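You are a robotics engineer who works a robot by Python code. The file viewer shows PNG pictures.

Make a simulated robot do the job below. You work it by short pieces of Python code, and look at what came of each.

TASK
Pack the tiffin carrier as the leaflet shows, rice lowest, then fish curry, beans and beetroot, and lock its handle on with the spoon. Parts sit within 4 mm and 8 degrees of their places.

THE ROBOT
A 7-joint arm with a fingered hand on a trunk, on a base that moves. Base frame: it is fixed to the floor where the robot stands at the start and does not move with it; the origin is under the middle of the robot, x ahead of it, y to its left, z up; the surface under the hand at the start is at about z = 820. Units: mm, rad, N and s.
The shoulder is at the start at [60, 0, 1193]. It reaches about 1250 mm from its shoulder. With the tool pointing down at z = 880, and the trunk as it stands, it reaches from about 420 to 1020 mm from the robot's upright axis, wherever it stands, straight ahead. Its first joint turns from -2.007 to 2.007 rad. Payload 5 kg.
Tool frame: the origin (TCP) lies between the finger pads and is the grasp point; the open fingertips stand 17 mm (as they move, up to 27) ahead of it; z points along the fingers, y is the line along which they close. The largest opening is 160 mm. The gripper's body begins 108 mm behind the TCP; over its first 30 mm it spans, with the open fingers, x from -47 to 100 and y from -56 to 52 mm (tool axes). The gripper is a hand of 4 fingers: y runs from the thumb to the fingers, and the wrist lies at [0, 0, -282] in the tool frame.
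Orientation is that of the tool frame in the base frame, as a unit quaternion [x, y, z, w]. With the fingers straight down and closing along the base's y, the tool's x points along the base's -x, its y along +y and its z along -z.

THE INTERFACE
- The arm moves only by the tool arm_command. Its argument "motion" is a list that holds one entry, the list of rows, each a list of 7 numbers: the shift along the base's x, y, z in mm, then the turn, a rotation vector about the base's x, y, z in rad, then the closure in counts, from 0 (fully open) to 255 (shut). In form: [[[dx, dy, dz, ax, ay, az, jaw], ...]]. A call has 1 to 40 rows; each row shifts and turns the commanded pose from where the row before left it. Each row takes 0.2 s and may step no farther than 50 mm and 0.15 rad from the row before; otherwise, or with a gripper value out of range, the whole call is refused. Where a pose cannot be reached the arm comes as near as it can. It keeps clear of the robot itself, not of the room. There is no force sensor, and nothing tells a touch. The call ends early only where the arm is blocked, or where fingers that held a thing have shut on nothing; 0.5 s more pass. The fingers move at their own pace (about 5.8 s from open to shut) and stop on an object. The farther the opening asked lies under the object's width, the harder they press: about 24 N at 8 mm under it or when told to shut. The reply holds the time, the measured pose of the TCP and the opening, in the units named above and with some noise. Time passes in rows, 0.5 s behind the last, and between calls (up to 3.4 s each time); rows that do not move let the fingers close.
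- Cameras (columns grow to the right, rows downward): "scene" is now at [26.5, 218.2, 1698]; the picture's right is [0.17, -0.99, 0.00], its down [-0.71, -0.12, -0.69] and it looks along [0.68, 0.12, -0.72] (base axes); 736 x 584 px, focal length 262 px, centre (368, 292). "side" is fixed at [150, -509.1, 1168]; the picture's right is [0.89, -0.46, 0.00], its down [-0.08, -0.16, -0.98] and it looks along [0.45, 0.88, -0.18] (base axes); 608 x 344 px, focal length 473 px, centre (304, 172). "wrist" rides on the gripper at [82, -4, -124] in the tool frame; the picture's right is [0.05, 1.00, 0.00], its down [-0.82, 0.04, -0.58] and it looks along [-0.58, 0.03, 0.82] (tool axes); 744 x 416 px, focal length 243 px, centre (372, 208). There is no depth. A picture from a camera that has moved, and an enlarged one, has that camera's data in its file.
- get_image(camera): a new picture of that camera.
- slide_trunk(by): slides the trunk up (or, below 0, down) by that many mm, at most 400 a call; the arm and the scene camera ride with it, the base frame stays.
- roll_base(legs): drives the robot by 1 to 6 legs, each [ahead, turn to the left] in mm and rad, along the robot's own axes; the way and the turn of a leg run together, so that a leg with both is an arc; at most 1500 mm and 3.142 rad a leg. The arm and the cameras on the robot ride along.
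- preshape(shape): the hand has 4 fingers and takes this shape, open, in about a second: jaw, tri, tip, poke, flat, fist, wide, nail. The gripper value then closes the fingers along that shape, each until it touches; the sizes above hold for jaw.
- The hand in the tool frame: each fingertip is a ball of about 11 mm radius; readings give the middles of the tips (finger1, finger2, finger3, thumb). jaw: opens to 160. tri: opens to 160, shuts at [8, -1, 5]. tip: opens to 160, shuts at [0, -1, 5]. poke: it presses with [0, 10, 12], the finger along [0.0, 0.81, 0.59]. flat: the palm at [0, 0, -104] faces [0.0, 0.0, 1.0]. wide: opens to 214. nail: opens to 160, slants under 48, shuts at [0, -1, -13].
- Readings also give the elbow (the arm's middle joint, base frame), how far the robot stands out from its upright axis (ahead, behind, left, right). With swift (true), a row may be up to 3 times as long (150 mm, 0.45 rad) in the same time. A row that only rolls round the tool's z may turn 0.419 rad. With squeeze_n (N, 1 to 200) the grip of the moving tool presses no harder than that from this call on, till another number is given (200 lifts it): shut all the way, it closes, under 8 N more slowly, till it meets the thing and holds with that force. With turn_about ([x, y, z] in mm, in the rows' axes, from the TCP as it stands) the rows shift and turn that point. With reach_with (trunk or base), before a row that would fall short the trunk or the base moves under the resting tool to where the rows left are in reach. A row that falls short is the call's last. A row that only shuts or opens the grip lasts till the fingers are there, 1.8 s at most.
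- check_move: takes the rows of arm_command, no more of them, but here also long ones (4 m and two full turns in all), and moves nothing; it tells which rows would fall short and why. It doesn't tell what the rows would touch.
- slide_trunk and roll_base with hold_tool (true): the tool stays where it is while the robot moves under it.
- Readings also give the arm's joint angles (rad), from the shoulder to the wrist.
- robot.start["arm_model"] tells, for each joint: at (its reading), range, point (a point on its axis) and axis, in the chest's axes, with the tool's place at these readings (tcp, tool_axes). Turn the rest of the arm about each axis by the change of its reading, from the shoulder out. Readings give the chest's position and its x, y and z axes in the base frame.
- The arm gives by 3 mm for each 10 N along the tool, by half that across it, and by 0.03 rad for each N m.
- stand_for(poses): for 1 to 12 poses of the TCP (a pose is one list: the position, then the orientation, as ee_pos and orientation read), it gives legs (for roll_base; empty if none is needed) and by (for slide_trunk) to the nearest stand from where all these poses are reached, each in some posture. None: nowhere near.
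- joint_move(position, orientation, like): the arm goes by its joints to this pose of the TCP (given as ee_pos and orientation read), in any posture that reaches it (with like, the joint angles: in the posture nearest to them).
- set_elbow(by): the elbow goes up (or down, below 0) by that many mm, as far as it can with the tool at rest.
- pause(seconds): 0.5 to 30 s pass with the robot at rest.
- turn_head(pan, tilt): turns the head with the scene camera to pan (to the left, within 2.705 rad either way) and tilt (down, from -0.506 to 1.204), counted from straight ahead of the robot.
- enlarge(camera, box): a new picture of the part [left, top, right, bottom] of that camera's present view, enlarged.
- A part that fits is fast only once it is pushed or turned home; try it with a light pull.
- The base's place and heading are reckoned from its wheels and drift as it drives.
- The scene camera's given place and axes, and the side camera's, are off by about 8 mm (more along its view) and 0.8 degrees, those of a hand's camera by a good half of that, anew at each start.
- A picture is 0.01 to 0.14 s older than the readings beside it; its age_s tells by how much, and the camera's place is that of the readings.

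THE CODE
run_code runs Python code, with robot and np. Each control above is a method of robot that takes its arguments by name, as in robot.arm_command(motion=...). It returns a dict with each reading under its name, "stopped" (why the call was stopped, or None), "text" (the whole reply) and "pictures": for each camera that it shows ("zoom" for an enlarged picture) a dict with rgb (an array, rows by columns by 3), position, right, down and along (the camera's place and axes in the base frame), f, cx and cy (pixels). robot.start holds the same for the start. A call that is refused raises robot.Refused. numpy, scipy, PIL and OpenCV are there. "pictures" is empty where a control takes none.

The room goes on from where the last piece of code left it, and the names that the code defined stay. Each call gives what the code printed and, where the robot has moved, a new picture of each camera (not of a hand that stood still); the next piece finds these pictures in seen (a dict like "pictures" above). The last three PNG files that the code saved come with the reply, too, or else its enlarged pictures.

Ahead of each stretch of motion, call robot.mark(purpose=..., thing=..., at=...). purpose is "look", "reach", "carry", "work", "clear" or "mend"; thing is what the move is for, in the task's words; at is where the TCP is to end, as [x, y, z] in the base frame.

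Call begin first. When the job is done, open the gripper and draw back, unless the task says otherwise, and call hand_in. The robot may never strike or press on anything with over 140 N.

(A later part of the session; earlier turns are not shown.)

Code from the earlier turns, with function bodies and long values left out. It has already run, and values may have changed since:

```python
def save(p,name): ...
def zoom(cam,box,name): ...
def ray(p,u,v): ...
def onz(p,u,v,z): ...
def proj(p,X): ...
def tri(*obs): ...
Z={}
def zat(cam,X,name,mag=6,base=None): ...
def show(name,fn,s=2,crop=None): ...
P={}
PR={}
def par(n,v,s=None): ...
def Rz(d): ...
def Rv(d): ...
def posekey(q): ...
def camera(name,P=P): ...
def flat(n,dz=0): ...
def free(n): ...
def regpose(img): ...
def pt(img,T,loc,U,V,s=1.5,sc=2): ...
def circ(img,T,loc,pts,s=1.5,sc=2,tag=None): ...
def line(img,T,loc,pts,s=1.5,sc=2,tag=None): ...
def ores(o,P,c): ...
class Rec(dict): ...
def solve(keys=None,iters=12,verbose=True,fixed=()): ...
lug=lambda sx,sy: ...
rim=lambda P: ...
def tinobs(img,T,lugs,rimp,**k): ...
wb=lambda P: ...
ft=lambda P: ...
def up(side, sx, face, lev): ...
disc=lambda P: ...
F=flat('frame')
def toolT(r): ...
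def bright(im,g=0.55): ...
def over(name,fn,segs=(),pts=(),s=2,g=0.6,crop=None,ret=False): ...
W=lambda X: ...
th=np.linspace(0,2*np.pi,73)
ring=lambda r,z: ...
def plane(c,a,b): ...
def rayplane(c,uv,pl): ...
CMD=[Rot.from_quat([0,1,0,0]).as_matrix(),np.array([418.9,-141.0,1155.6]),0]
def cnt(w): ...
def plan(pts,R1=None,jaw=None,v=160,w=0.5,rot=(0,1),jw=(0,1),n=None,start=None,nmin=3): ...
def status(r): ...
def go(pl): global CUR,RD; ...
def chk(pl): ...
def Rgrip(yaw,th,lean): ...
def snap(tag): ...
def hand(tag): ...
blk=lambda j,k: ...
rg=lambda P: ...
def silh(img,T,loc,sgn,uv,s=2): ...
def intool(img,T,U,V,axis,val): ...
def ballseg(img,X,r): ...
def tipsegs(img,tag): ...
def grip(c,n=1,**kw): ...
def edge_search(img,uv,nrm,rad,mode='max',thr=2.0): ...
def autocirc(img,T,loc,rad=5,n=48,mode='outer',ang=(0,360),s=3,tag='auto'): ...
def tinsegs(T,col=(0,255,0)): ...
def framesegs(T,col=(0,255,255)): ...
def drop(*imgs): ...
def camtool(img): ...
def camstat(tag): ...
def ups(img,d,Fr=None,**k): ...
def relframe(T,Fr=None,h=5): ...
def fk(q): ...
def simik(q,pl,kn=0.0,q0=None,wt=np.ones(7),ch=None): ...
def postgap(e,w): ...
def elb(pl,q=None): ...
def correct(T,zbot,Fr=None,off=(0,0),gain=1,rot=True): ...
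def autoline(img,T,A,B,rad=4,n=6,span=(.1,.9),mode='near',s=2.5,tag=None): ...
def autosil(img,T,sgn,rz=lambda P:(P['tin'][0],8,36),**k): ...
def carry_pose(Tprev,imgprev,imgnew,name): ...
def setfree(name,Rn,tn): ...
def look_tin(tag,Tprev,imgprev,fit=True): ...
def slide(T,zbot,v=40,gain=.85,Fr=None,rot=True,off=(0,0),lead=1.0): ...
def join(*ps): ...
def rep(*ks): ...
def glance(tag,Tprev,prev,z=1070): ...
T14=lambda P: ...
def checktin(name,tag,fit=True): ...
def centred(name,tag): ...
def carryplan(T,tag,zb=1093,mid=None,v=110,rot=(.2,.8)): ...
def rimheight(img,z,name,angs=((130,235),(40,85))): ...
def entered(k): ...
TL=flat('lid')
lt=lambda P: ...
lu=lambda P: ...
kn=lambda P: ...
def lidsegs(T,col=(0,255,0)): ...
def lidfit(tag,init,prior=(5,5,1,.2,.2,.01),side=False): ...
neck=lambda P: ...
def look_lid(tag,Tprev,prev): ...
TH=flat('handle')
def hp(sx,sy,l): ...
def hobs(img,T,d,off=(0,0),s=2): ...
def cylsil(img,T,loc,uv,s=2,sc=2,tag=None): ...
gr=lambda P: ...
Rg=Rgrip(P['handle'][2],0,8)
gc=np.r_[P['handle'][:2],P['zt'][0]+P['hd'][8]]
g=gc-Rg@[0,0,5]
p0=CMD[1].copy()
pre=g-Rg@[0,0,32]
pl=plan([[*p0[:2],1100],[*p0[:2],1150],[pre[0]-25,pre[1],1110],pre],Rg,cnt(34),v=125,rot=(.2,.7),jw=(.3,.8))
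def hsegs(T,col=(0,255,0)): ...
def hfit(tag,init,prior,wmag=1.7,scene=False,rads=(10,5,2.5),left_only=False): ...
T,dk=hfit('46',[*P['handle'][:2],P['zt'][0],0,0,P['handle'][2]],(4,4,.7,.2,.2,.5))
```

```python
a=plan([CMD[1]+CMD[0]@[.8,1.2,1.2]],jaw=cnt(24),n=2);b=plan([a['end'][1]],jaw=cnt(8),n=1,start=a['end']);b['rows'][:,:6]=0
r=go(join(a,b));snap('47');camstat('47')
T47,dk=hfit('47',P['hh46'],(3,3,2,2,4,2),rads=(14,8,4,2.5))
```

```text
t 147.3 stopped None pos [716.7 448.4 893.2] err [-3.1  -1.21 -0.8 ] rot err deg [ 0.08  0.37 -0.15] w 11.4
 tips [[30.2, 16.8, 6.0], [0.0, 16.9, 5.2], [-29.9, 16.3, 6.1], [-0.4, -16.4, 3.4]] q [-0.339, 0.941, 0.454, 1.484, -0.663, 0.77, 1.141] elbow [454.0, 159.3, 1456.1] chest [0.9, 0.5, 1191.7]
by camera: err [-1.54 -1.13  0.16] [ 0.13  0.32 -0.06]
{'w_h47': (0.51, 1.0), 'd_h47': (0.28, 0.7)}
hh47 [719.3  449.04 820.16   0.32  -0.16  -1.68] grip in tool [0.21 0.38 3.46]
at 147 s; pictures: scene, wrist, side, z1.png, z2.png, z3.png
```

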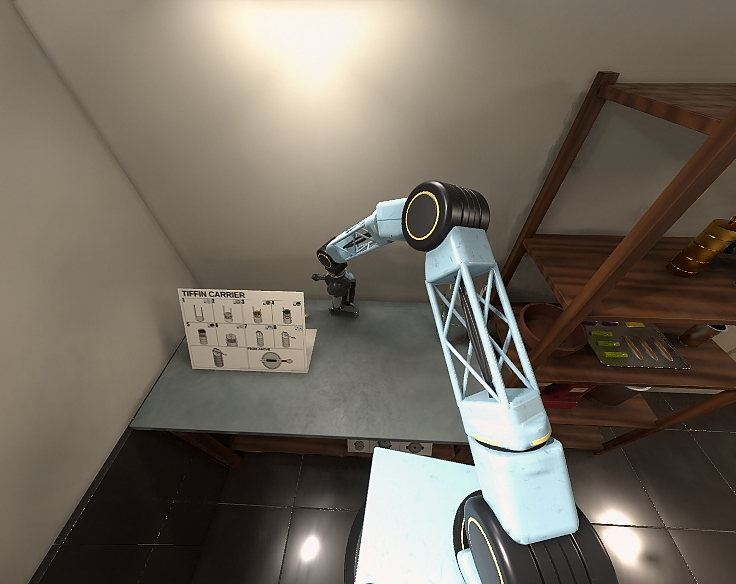

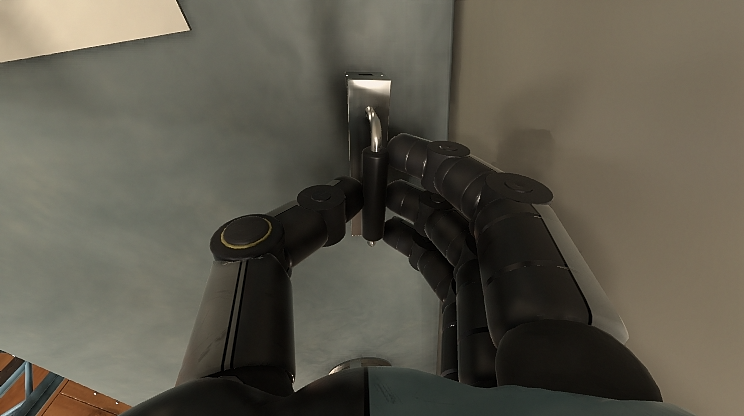

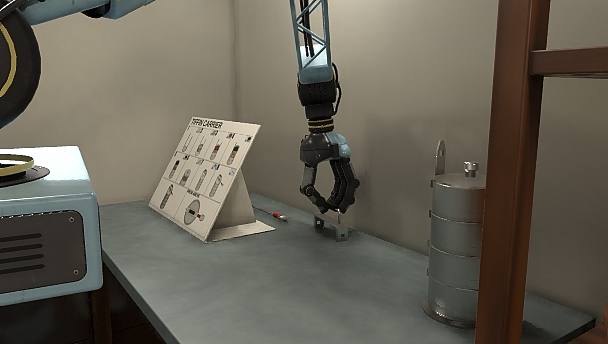

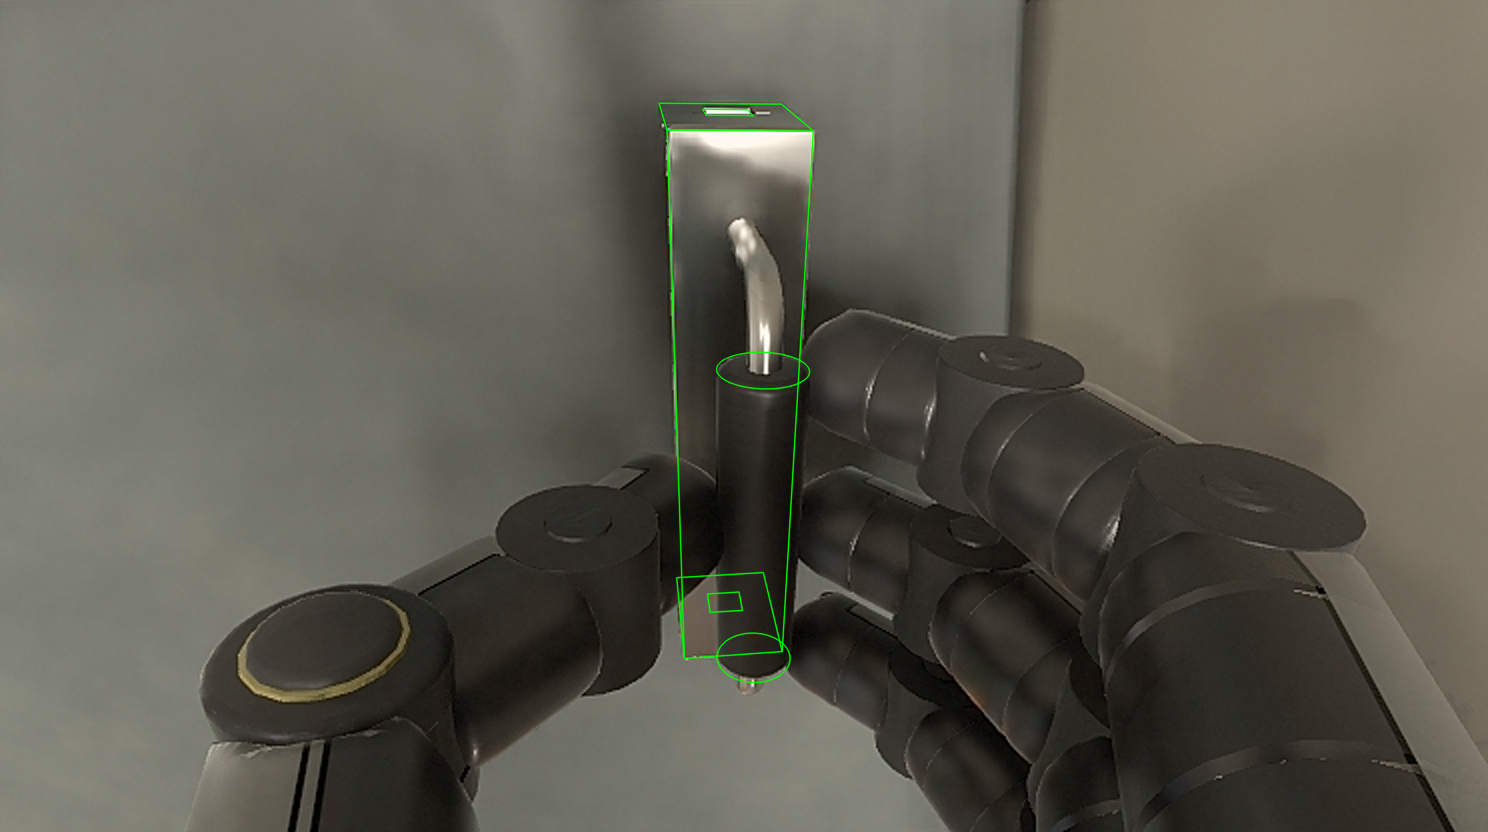

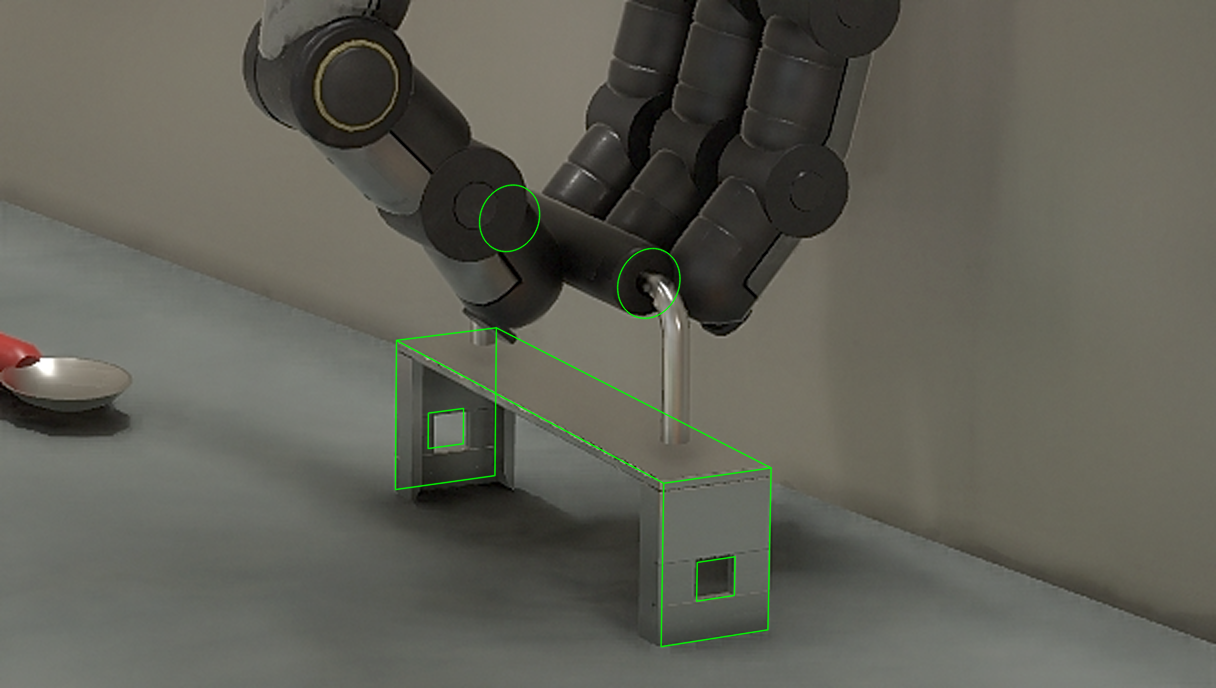

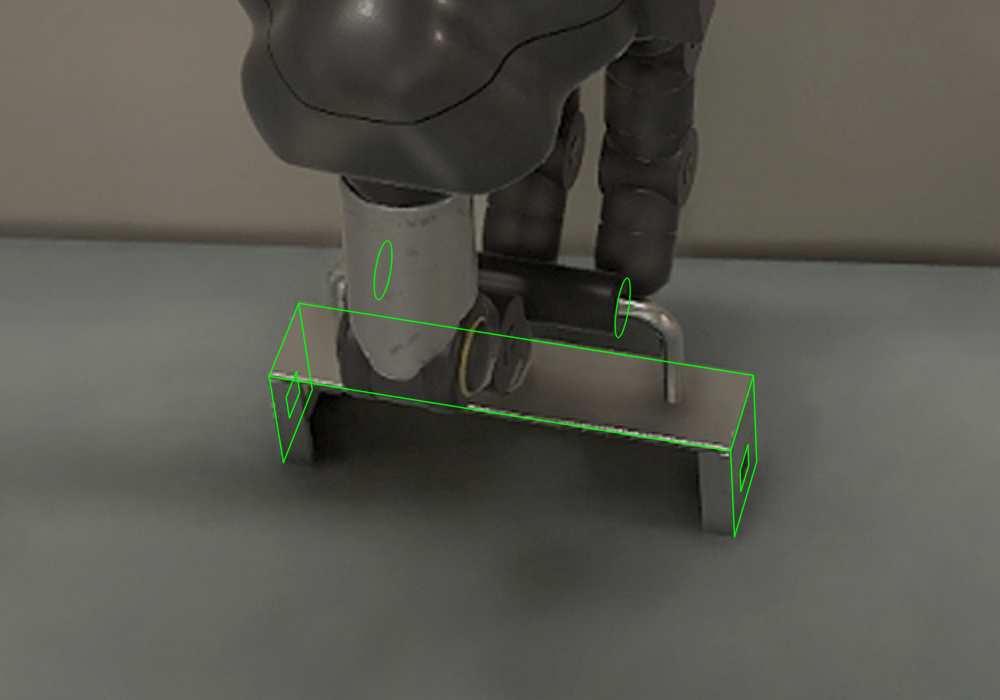

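```python
pl=carryplan(T47,'47',zb=1096,mid=[700,390,1215],v=120);elb(pl);print(pl['pos'][::2])
robot.mark(purpose='carry',thing='handle',at=[700,0,1128])
r=go(pl);snap('48');camstat('48')
carry_pose(T47,'W47','W48','tmp')
T48,dk=hfit('48',P['tmp'],(3,3,2,2,4,2),rads=(14,8,4,2.5),left_only=True);relframe(T48,h=0)
```

```text
n 30 end q [ 0.53  0.36  0.65  1.83 -0.27  0.91  0.13] elbow [ 252.23  -82.35 1647.38] least shelf gap (axis) 159
[[ 719.8   449.61  894.  ]
 [ 719.77  449.55  905.77]
 [ 719.47  448.62  939.04]
 [ 718.29  445.08  987.94]
 [ 715.74  437.4  1043.65]
 [ 711.66  425.1  1099.08]
 [ 706.51  402.75 1150.71]
 [ 702.86  358.69 1185.83]
 [ 700.87  305.03 1204.32]
 [ 699.91  248.74 1212.54]
 [ 699.57  191.85 1214.49]
 [ 699.45  134.93 1213.08]
 [ 699.33   78.84 1208.24]
 [ 699.22   31.   1197.8 ]
 [ 699.16    3.45 1180.11]
 [ 699.16    0.06 1169.01]]
t 153.9 stopped None pos [ 699.1   -0.5 1169.3] err [-0.06 -0.56  0.29] rot err deg [-0.18  0.23 -0.11] w 11.5
 tips [[30.5, 14.7, 6.9], [0.4, 15.9, 6.1], [-29.9, 16.3, 6.1], [0.3, -18.3, 3.9]] q [0.541, 0.363, 0.663, 1.831, -0.284, 0.909, 0.136] elbow [252.4, -87.0, 1645.7] chest [-0.4, -0.3, 1195.5]
by camera: err [-0.39 -0.85  0.77] [-0.17  0.27  0.02]
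{'w_h48': (0.56, 1.1), 'd_h48': (0.61, 1.4)}
hh48 [ 699.15   -0.4  1097.21   -0.02   -0.26    7.98] grip in tool [ 0.41 -0.14  1.94]
rel bottom [ -1.2   -0.59 276.77] rel top [ -1.44  -0.54 331.27] rot [-0.05 -0.25  0.41]
at 154 s; pictures: scene, wrist, side, z1.png, z2.png, z3.png
```

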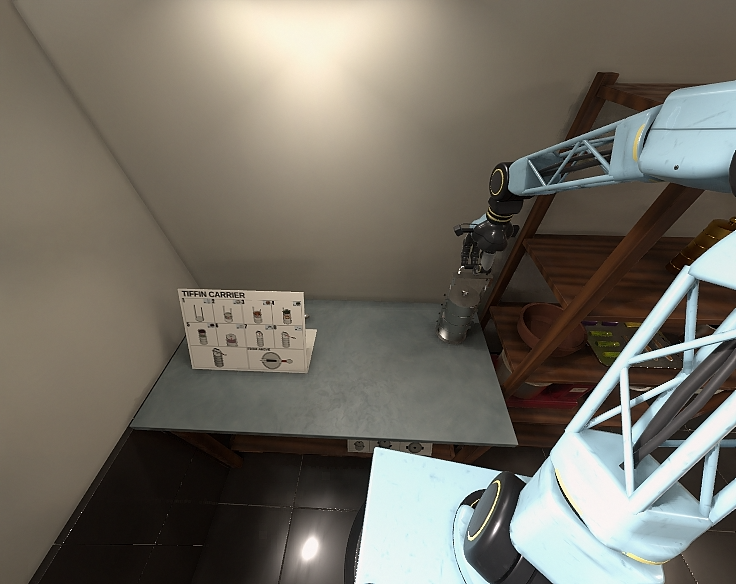

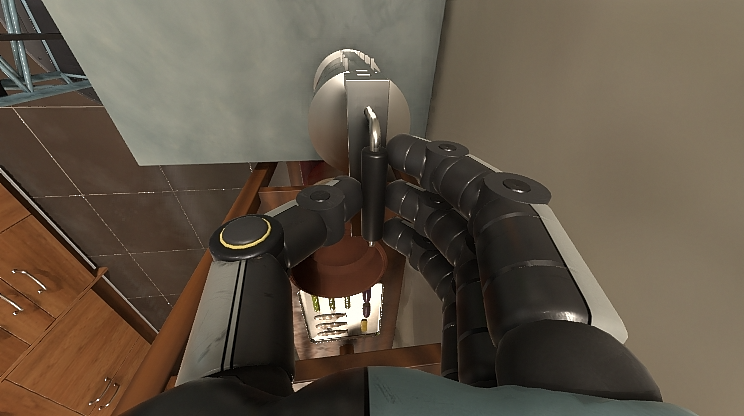

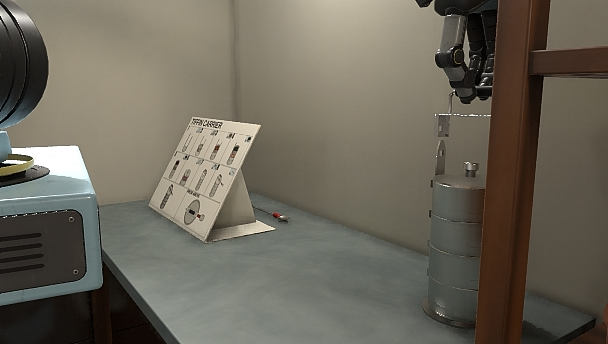

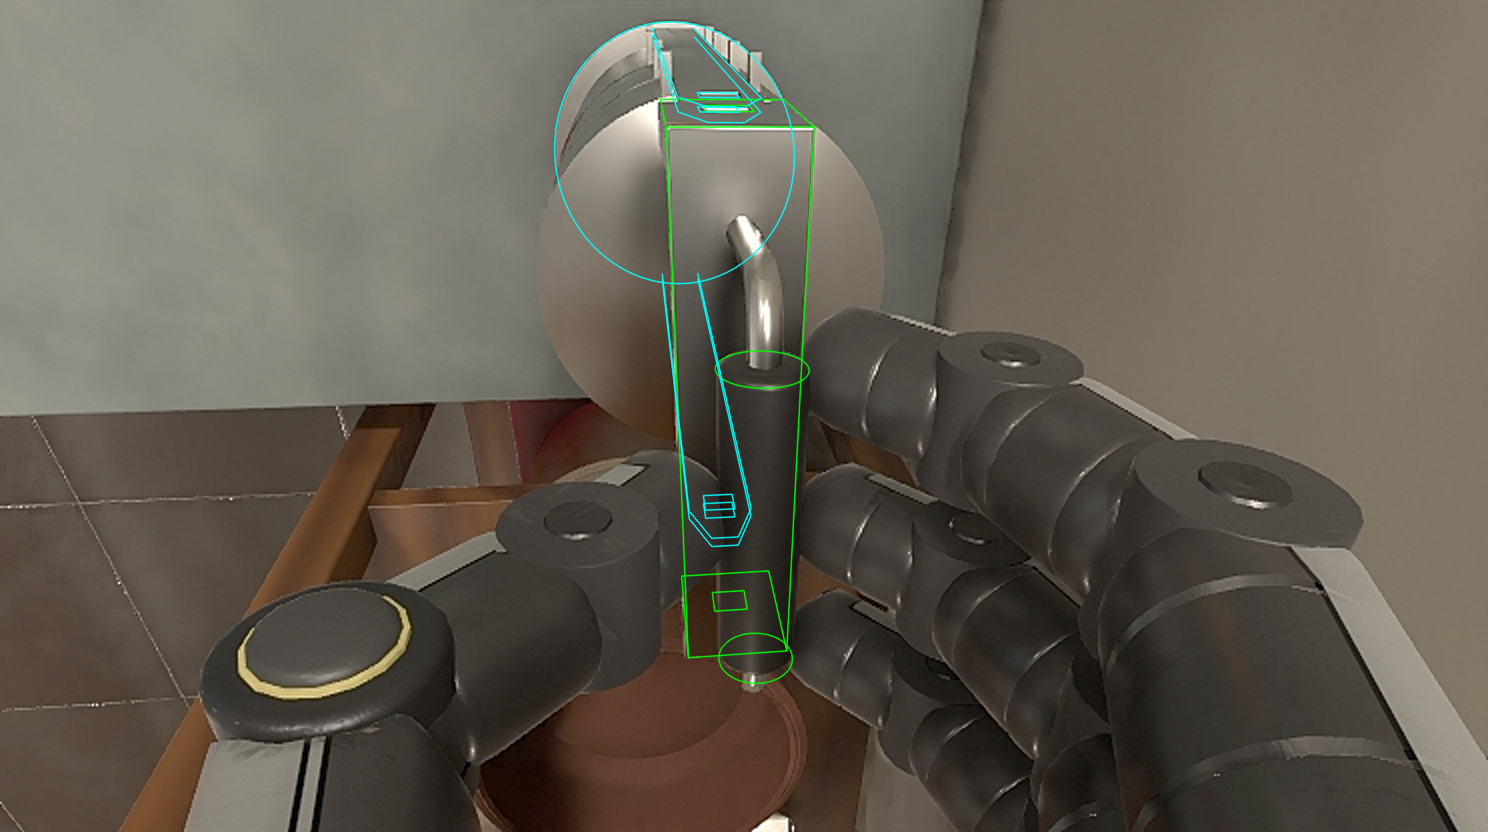

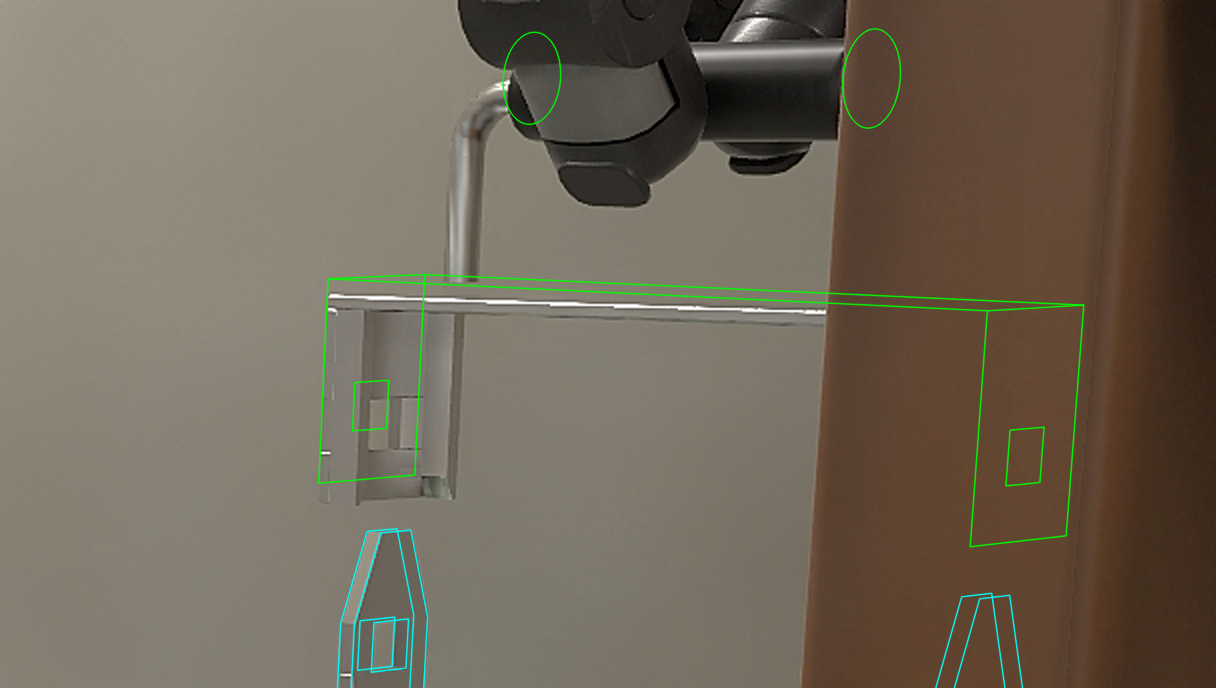

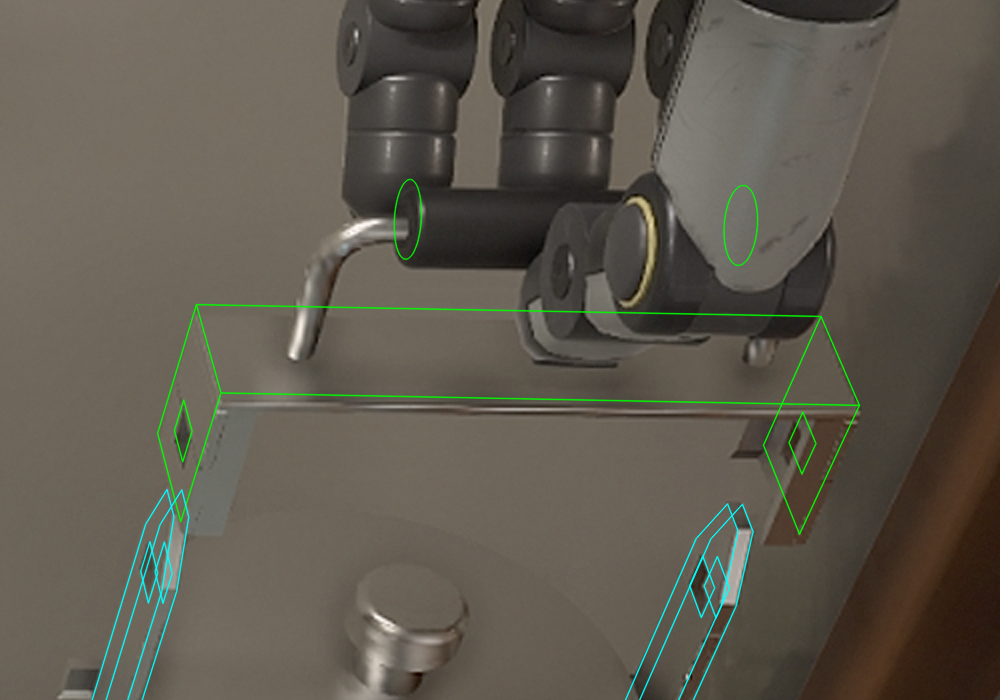

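```python
drop('d_h48');PR['hh48']=(P['hh48'].copy(),np.array([9,9,9,5,5,5.]))
hobs('d_h48',T48,{(-1,1,'top'):(329,294),(-1,1,'bot'):(318,501),(-1,1,'fl'):(356,505),(1,1,'fl'):(455,499)});line('d_h48',T48,lambda P:(hp(-1,1,'top')(P),hp(-1,-1,'top')(P)),[(820,311)])
hobs('s_h48',T48,{(-1,1,'top'):(219,402),(-1,-1,'top'):(859,411),(-1,-1,'bot'):(800,545),(-1,-1,'fl'):(762,544),(-1,1,'fl'):(224,534)},off=(250,200),s=2.5)
ups('s_h48',{k:(u+250,v+200) for k,(u,v) in {(-1,-1,0,'top'):(737,529),(-1,-1,1,'top'):(752,530),(-1,-1,0,'sh'):(721,604),(-1,-1,1,'sh'):(736,605),(1,-1,1,'sh'):(163,588),(1,-1,0,'sh'):(177,589)}.items()})
hobs('w_h48',T48,{(-1,1,'top'):(668,130),(1,1,'top'):(814,131),(-1,-1,'top'):(686,656)})
autocirc('w_h48',F,disc,3,n=8,ang=(100,170))
solve(['hh48',posekey(Z['w_h48']),posekey(Z['s_h48'])]);rep('hh48');relframe(T48,h=0)
```

```text
{'w_h48': (0.89, 1.7), 'd_h48': (0.65, 0.9), 's_h48': (0.62, 1.8)}
hh48 [ 698.04   -1.44 1094.98   -0.98    0.62    7.35] +- [0.27 0.19 0.16 0.15 0.33 0.19]
rel bottom [ -2.43  -1.47 274.54] rel top [ -1.73  -0.62 329.02] rot [-0.89  0.74 -0.21]
at 154 s; pictures: none, as the robot has not moved
```

```python
Rn,pn=correct(T48,1090.3);r=go(plan([pn],Rn,n=3));snap('49');camstat('49')
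def look_h(tag,Tprev,prev):
    k='hh'+tag;T=carry_pose(Tprev,'W'+prev,'W'+tag,k);PR[k]=(P[k].copy(),np.array([2,2,2,.6,1,.6]));Rt,tt=T(P);w,d,s='w_h'+tag,'d_h'+tag,'s_h'+tag
    zat('wrist',tt+Rt@[0,20,50],w,mag=1.7);zat('side',tt+Rt@[0,25,10],d,mag=6);zat('scene',tt+Rt@[0,0,15],s,mag=8)
    keys=[k,posekey(Z[w]),posekey(Z[s])]
    for rad in (6,3.5,2.5):
        for sx in (1,-1): autoline(w,T,hp(sx,1,'top'),hp(sx,-1,'top'),rad=2.5,n=6,span=(.02,.17),mode='near',tag='e%d'%sx)
        autoline(w,T,hp(-1,1,'top'),hp(1,1,'top'),rad=2.5,n=4,mode='near',tag='t');autocirc(w,F,disc,3,n=8,ang=(100,170))
        autoline(d,T,hp(-1,1,'top'),hp(-1,1,'bot'),rad=rad,n=6,tag='a',mode='max',s=1.5)
        flu=lambda sx,sy:(lambda P:np.array(hp(sx,sy,'fl')(P))+[0,0,33])
        autoline(d,T,flu(1,1),hp(1,1,'fl'),rad=rad,n=6,tag='a2',mode='max',s=1.5)
        autoline(d,T,hp(-1,1,'top'),hp(-1,-1,'top'),rad=rad,n=8,tag='u',span=(.1,.7),mode='max',s=2)
        for sy in (1,-1):
            autoline(s,T,flu(-1,sy),hp(-1,sy,'fl'),rad=rad,n=4,tag='f%d'%sy,mode='max');autoline(s,T,hp(-1,sy,'bot'),hp(-1,sy,'fl'),rad=rad,n=2,tag='fb%d'%sy,span=(.4,.7))
            if tt[2]>1080:
                for fc_ in (0,1): autoline(s,F,up(sy,-1,fc_,'top'),up(sy,-1,fc_,'sh'),rad=2.5,n=2,span=(.75,.92),tag='u%d%d'%(fc_,sy))
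        autoline(s,T,hp(-1,1,'top'),hp(-1,-1,'top'),rad=rad,n=8,tag='u',mode='near')
        solve(keys,verbose=rad<3)
    rep(*keys);relframe(T,h=0);sg=hsegs(T)+framesegs(F)
    over(d,'z2.png',sg,g=.7);over(s,'z3.png',sg,g=.7,crop=(250,300,1250,950));return T
T49=look_h('49',T48,'48')
```

```text
t 154.8 stopped None pos [ 700.1   -0.2 1166. ] err [-0.47 -0.77  1.65] rot err deg [-0.33  0.41 -0.26] w 11.5
 tips [[30.5, 14.7, 6.9], [0.4, 15.9, 6.1], [-29.9, 16.3, 6.1], [0.3, -18.3, 3.9]] q [0.552, 0.365, 0.667, 1.838, -0.272, 0.89, 0.124] elbow [253.6, -86.2, 1650.9] chest [-0.5, -0.3, 1195.5]
by camera: err [-0.04 -2.53  1.59] [-0.2   0.38 -0.36]
{'w_h49': (0.64, 1.3), 'd_h49': (0.63, 1.5), 's_h49': (0.43, 1.0)}
hh49 [ 700.45   -0.81 1091.81   -0.15    1.08    7.39] +- [0.31 0.19 0.13 0.18 0.41 0.22]
n_wrist_670.9_76.3_1288.7 [ 0.05  0.36 -0.09  0.09  0.08 -0.01] +- [0.3  0.3  0.47 0.06 0.06 0.08]
n_scene_26.4_218.3_1698.2 [ 0.1  -0.09  0.04 -0.02 -0.04 -0.01] +- [0.48 0.47 0.48 0.06 0.04 0.06]
rel bottom [  0.04  -1.17 271.36] rel top [  1.08  -1.16 325.85] rot [-0.01  1.09 -0.17]
at 155 s; pictures: scene, wrist, side, z2.png, z3.png
```

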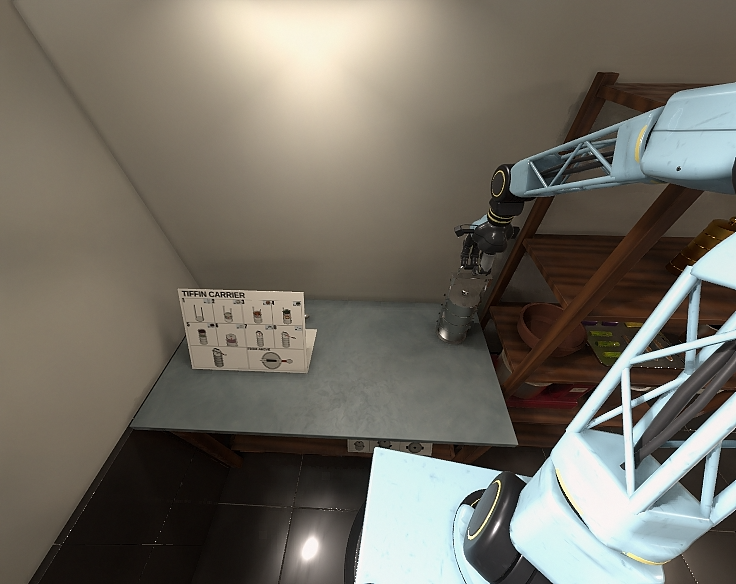

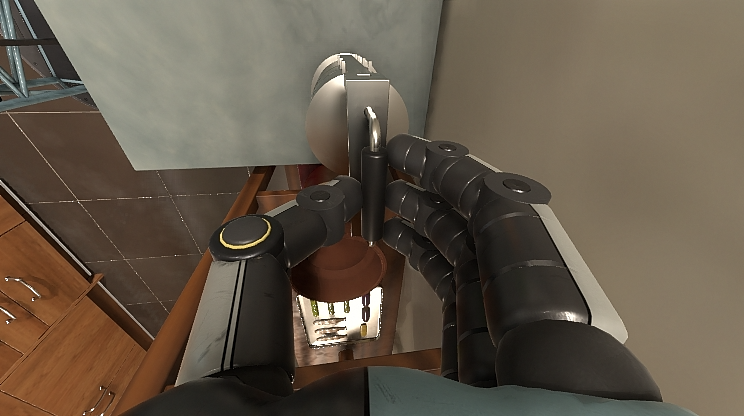

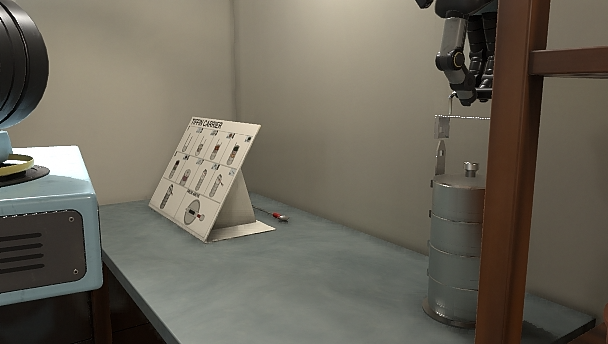

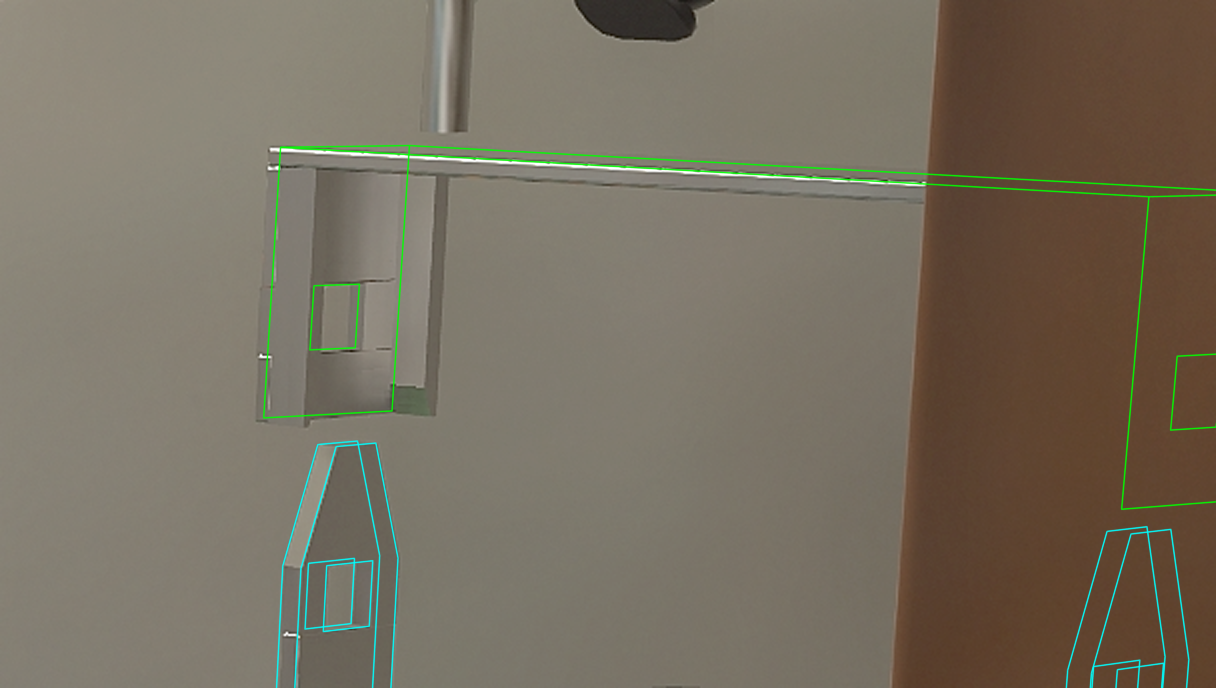

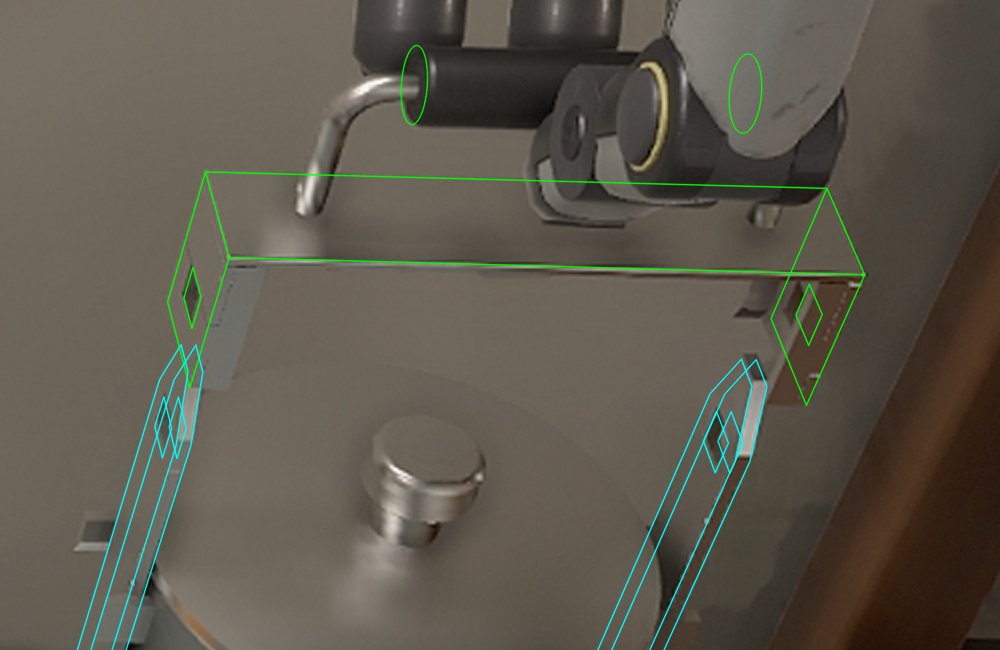

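```python
drop('d_h49')
hobs('d_h49',T49,{(-1,1,'top'):(269,148),(-1,1,'bot'):(256,420),(-1,1,'fl'):(305,427),(1,1,'fl'):(435,416)},s=1.5);line('d_h49',T49,lambda P:(hp(-1,1,'top')(P),hp(-1,-1,'top')(P)),[(920,182)])
hobs('s_h49',T49,{(-1,1,'top'):(227,260),(-1,-1,'top'):(865,275),(-1,-1,'bot'):(806,405),(-1,-1,'fl'):(767,404),(-1,1,'fl'):(230,389)},off=(250,300),s=2)
solve(['hh49',posekey(Z['w_h49']),posekey(Z['s_h49'])]);rep('hh49');relframe(T49,h=0)
```

```text
{'w_h49': (0.46, 1.0), 's_h49': (0.43, 1.0), 'd_h49': (0.53, 1.1)}
hh49 [ 699.31   -0.49 1091.97   -0.39    0.67    7.18] +- [0.24 0.16 0.12 0.11 0.28 0.18]
rel bottom [ -1.05  -0.7  271.53] rel top [ -0.36  -0.41 326.02] rot [-0.3   0.72 -0.38]
at 155 s; pictures: none, as the robot has not moved
```

```python
r=go(slide(T49,1082,v=12,gain=.8,lead=.3));snap('50');camstat('50')
T50=look_h('50',T49,'49')
```

```text
t 156.5 stopped None pos [ 699.     0.5 1154.1] err [-1.65 -0.34 -0.3 ] rot err deg [-0.57  0.37 -0.  ] w 11.5
 tips [[30.5, 14.7, 6.9], [0.4, 15.9, 6.1], [-29.9, 16.3, 6.1], [0.3, -18.3, 3.9]] q [0.548, 0.374, 0.663, 1.855, -0.281, 0.857, 0.124] elbow [255.6, -87.7, 1646.5] chest [-0.3, -0.3, 1195.5]
by camera: err [-0.46 -0.57  0.98] [-0.51  0.42 -0.09]
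{'s_t8': (0.72, 1.6), 'w_h50': (0.49, 1.0), 'd_h50': (0.83, 1.5), 's_h50': (0.49, 1.1)}
hh50 [ 700.34    0.48 1080.66   -0.33   -0.05    7.34] +- [0.26 0.17 0.13 0.18 0.39 0.2 ]
n_wrist_668.7_78.2_1277.9 [-0.31  0.07 -0.2   0.    0.04 -0.01] +- [0.28 0.3  0.47 0.06 0.06 0.08]
n_scene_26.7_218.3_1698.2 [-0.03  0.02  0.09  0.02 -0.   -0.03] +- [0.47 0.46 0.47 0.06 0.03 0.05]
rel bottom [  0.1    0.13 260.22] rel top [  0.1    0.45 314.72] rot [-0.34 -0.   -0.23]
at 156 s; pictures: scene, wrist, side, z2.png, z3.png
```

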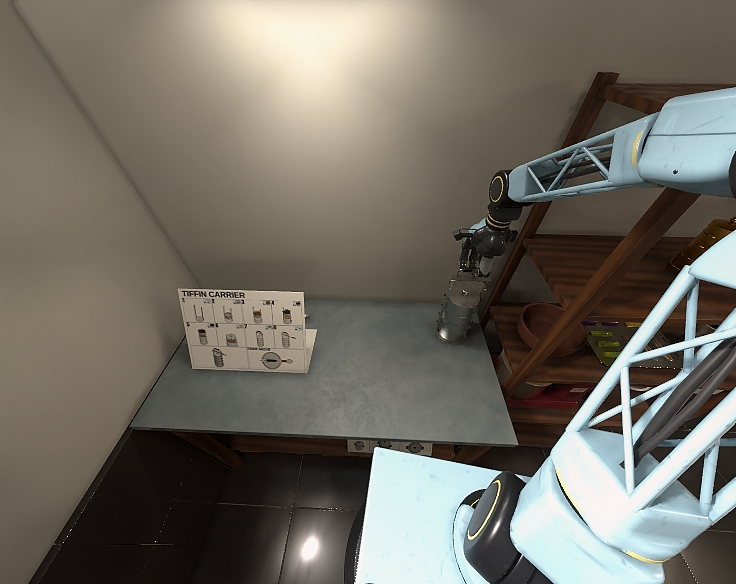

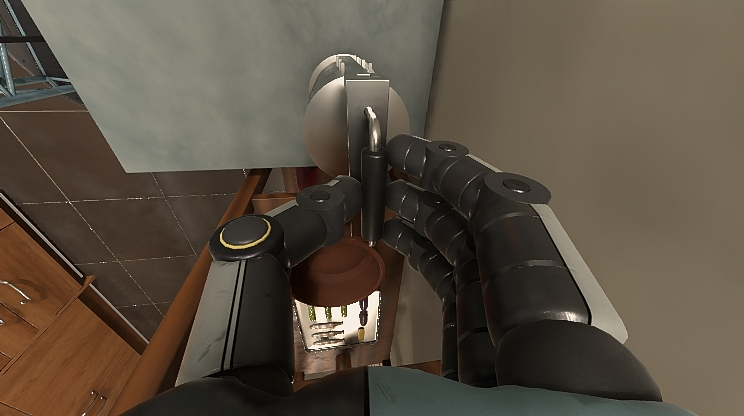

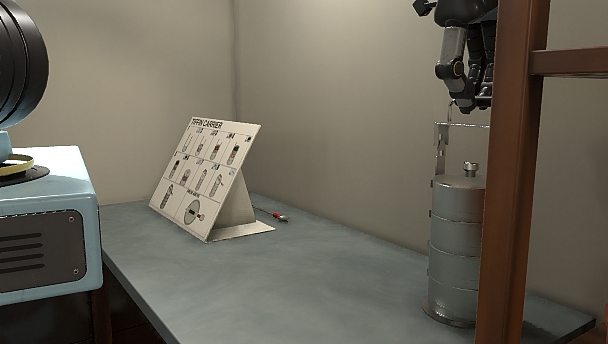

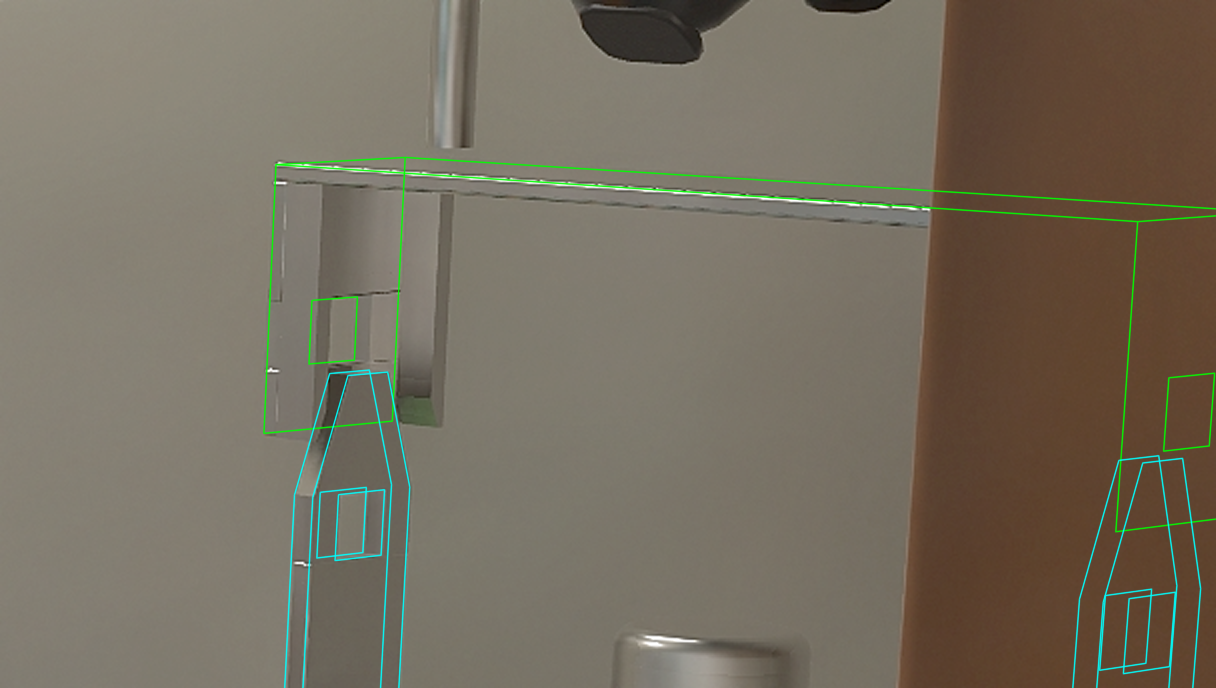

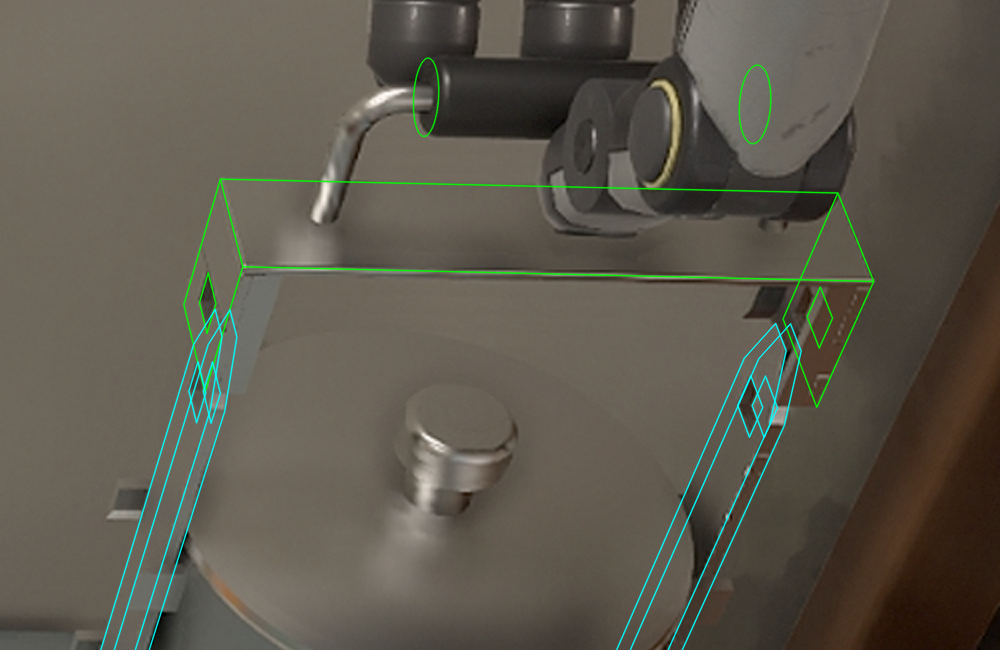

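```python
pl=slide(T50,1053.0,v=20,gain=.4)
print(pl.keys())
print(CMD)
```

```text
dict_keys(['rows', 'end', 'pos', 'Rs'])
[array([[-0.11,  0.98,  0.15],
       [ 0.99,  0.11,  0.03],
       [ 0.02,  0.15, -0.99]]), array([ 700.65,    0.84, 1154.4 ]), 242.25]
at 156 s; pictures: none, as the robot has not moved
```

```python
pl=slide(T50,1053.2,v=20,gain=.4)
print(pl['rows'].round(2))
robot.mark(purpose='carry',thing='handle',at=pl['end'][1].tolist())
r=go(pl);snap('51');T51=look_h('51',T50,'50')
```

```text
[[ -0.01  -0.23  -1.     0.     0.     0.   242.25]
 [  0.     0.    -1.97  -0.    -0.    -0.   242.25]
 [  0.     0.    -4.43  -0.    -0.    -0.   242.25]
 [  0.     0.    -4.55  -0.    -0.    -0.   242.25]
 [  0.     0.    -4.55  -0.    -0.    -0.   242.25]
 [  0.     0.    -4.55  -0.    -0.    -0.   242.25]
 [  0.     0.    -4.43  -0.    -0.    -0.   242.25]
 [  0.     0.    -1.97  -0.    -0.    -0.   242.25]]
t 158.4 stopped None pos [ 700.2   -0.7 1128.5] err [-0.44 -1.31  1.56] rot err deg [-0.37  0.37 -0.23] w 11.1
 tips [[29.5, 16.3, 7.1], [0.4, 17.3, 6.0], [-30.6, 17.6, 5.8], [0.3, -18.3, 3.9]] q [0.534, 0.403, 0.644, 1.878, -0.297, 0.812, 0.136] elbow [267.3, -94.6, 1640.0] chest [-0.4, -0.3, 1195.5]
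{'s_t9': (0.51, 1.2), 'w_h51': (0.73, 1.4), 'd_h51': (0.61, 1.4), 's_h51': (0.79, 1.5)}
hh51 [ 701.15    0.63 1054.41   -0.35   -0.12    7.31] +- [0.28 0.2  0.14 0.18 0.39 0.2 ]
n_wrist_670.2_77.2_1252.6 [-0.31  0.17 -0.3   0.01  0.04 -0.  ] +- [0.29 0.31 0.47 0.07 0.07 0.08]
n_scene_26.6_218.3_1698.2 [-0.05  0.02  0.13  0.01 -0.02 -0.02] +- [0.48 0.47 0.48 0.06 0.03 0.06]
rel bottom [  0.93   0.17 233.97] rel top [  0.86   0.51 288.47] rot [-0.36 -0.08 -0.26]
at 158 s; pictures: scene, wrist, side, z2.png, z3.png
```

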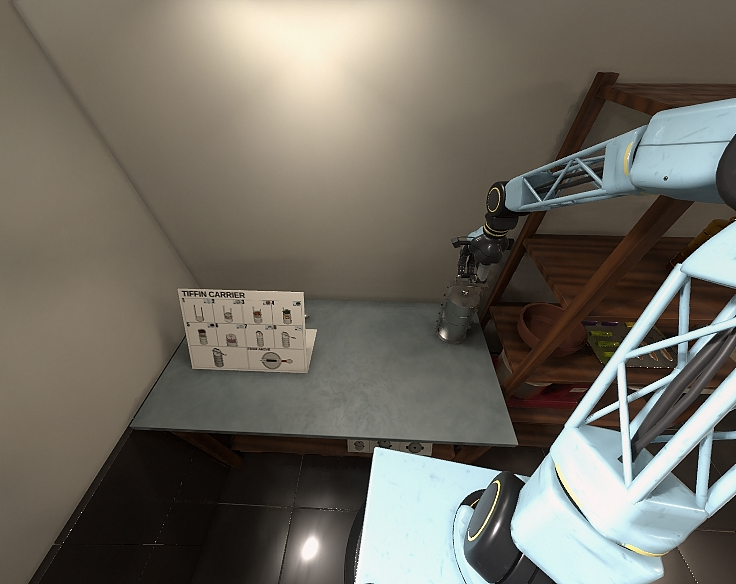

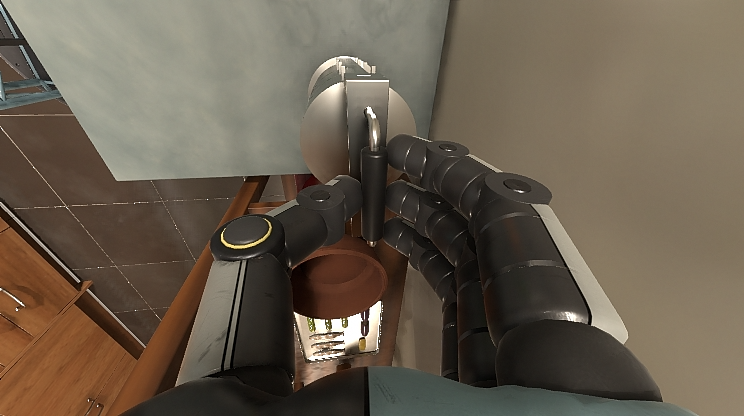

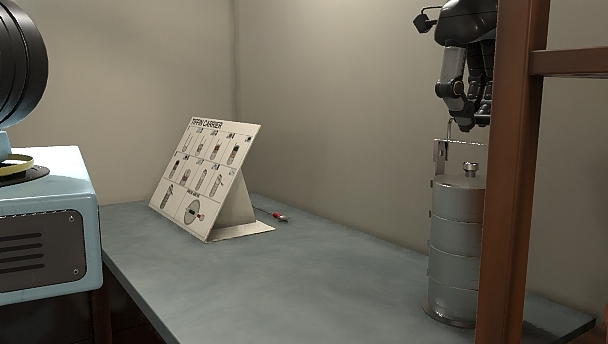

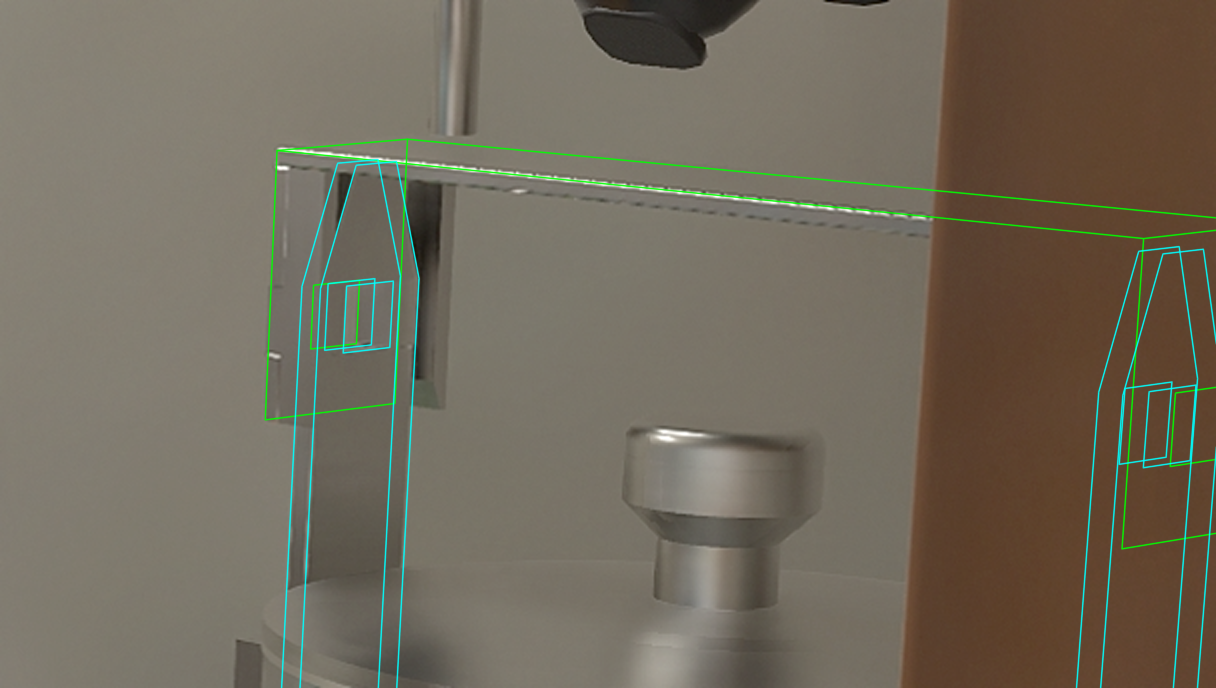

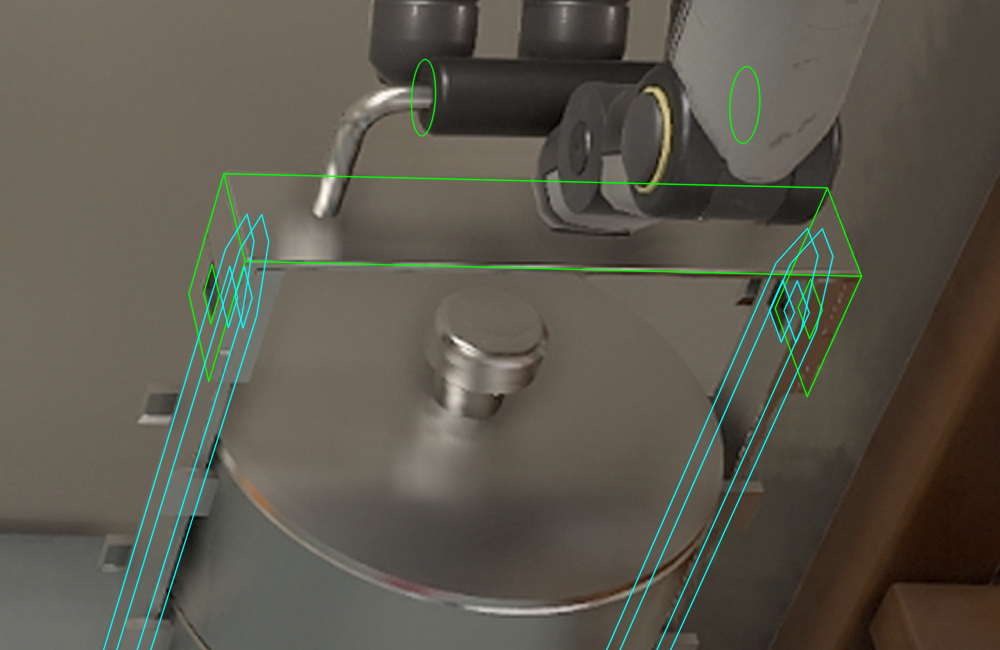

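```python
print([k for k in Z.keys() if 'spoon' in k or 'leaf' in k])
over('w_spoon0','z1.png',g=.7);over('d_spoon0','z2.png',g=.7);over('s_spoon0','z3.png',g=.7)
for k in ('w_spoon0','d_spoon0','s_spoon0'): print(k,Z[k]['position'],Z[k]['f'],Z[k]['rgb'].shape)
```

```text
['w_spoon0', 'd_spoon0', 's_spoon0']
w_spoon0 [ 337.3 -145.1 1279.5] 1444.3 (416, 744, 3)
d_spoon0 [ 150.  -509.1 1168. ] 3302.5 (344, 608, 3)
s_spoon0 [  26.5  218.2 1698. ] 2354.9 (584, 736, 3)
at 158 s; pictures: z1.png, z2.png, z3.png
```

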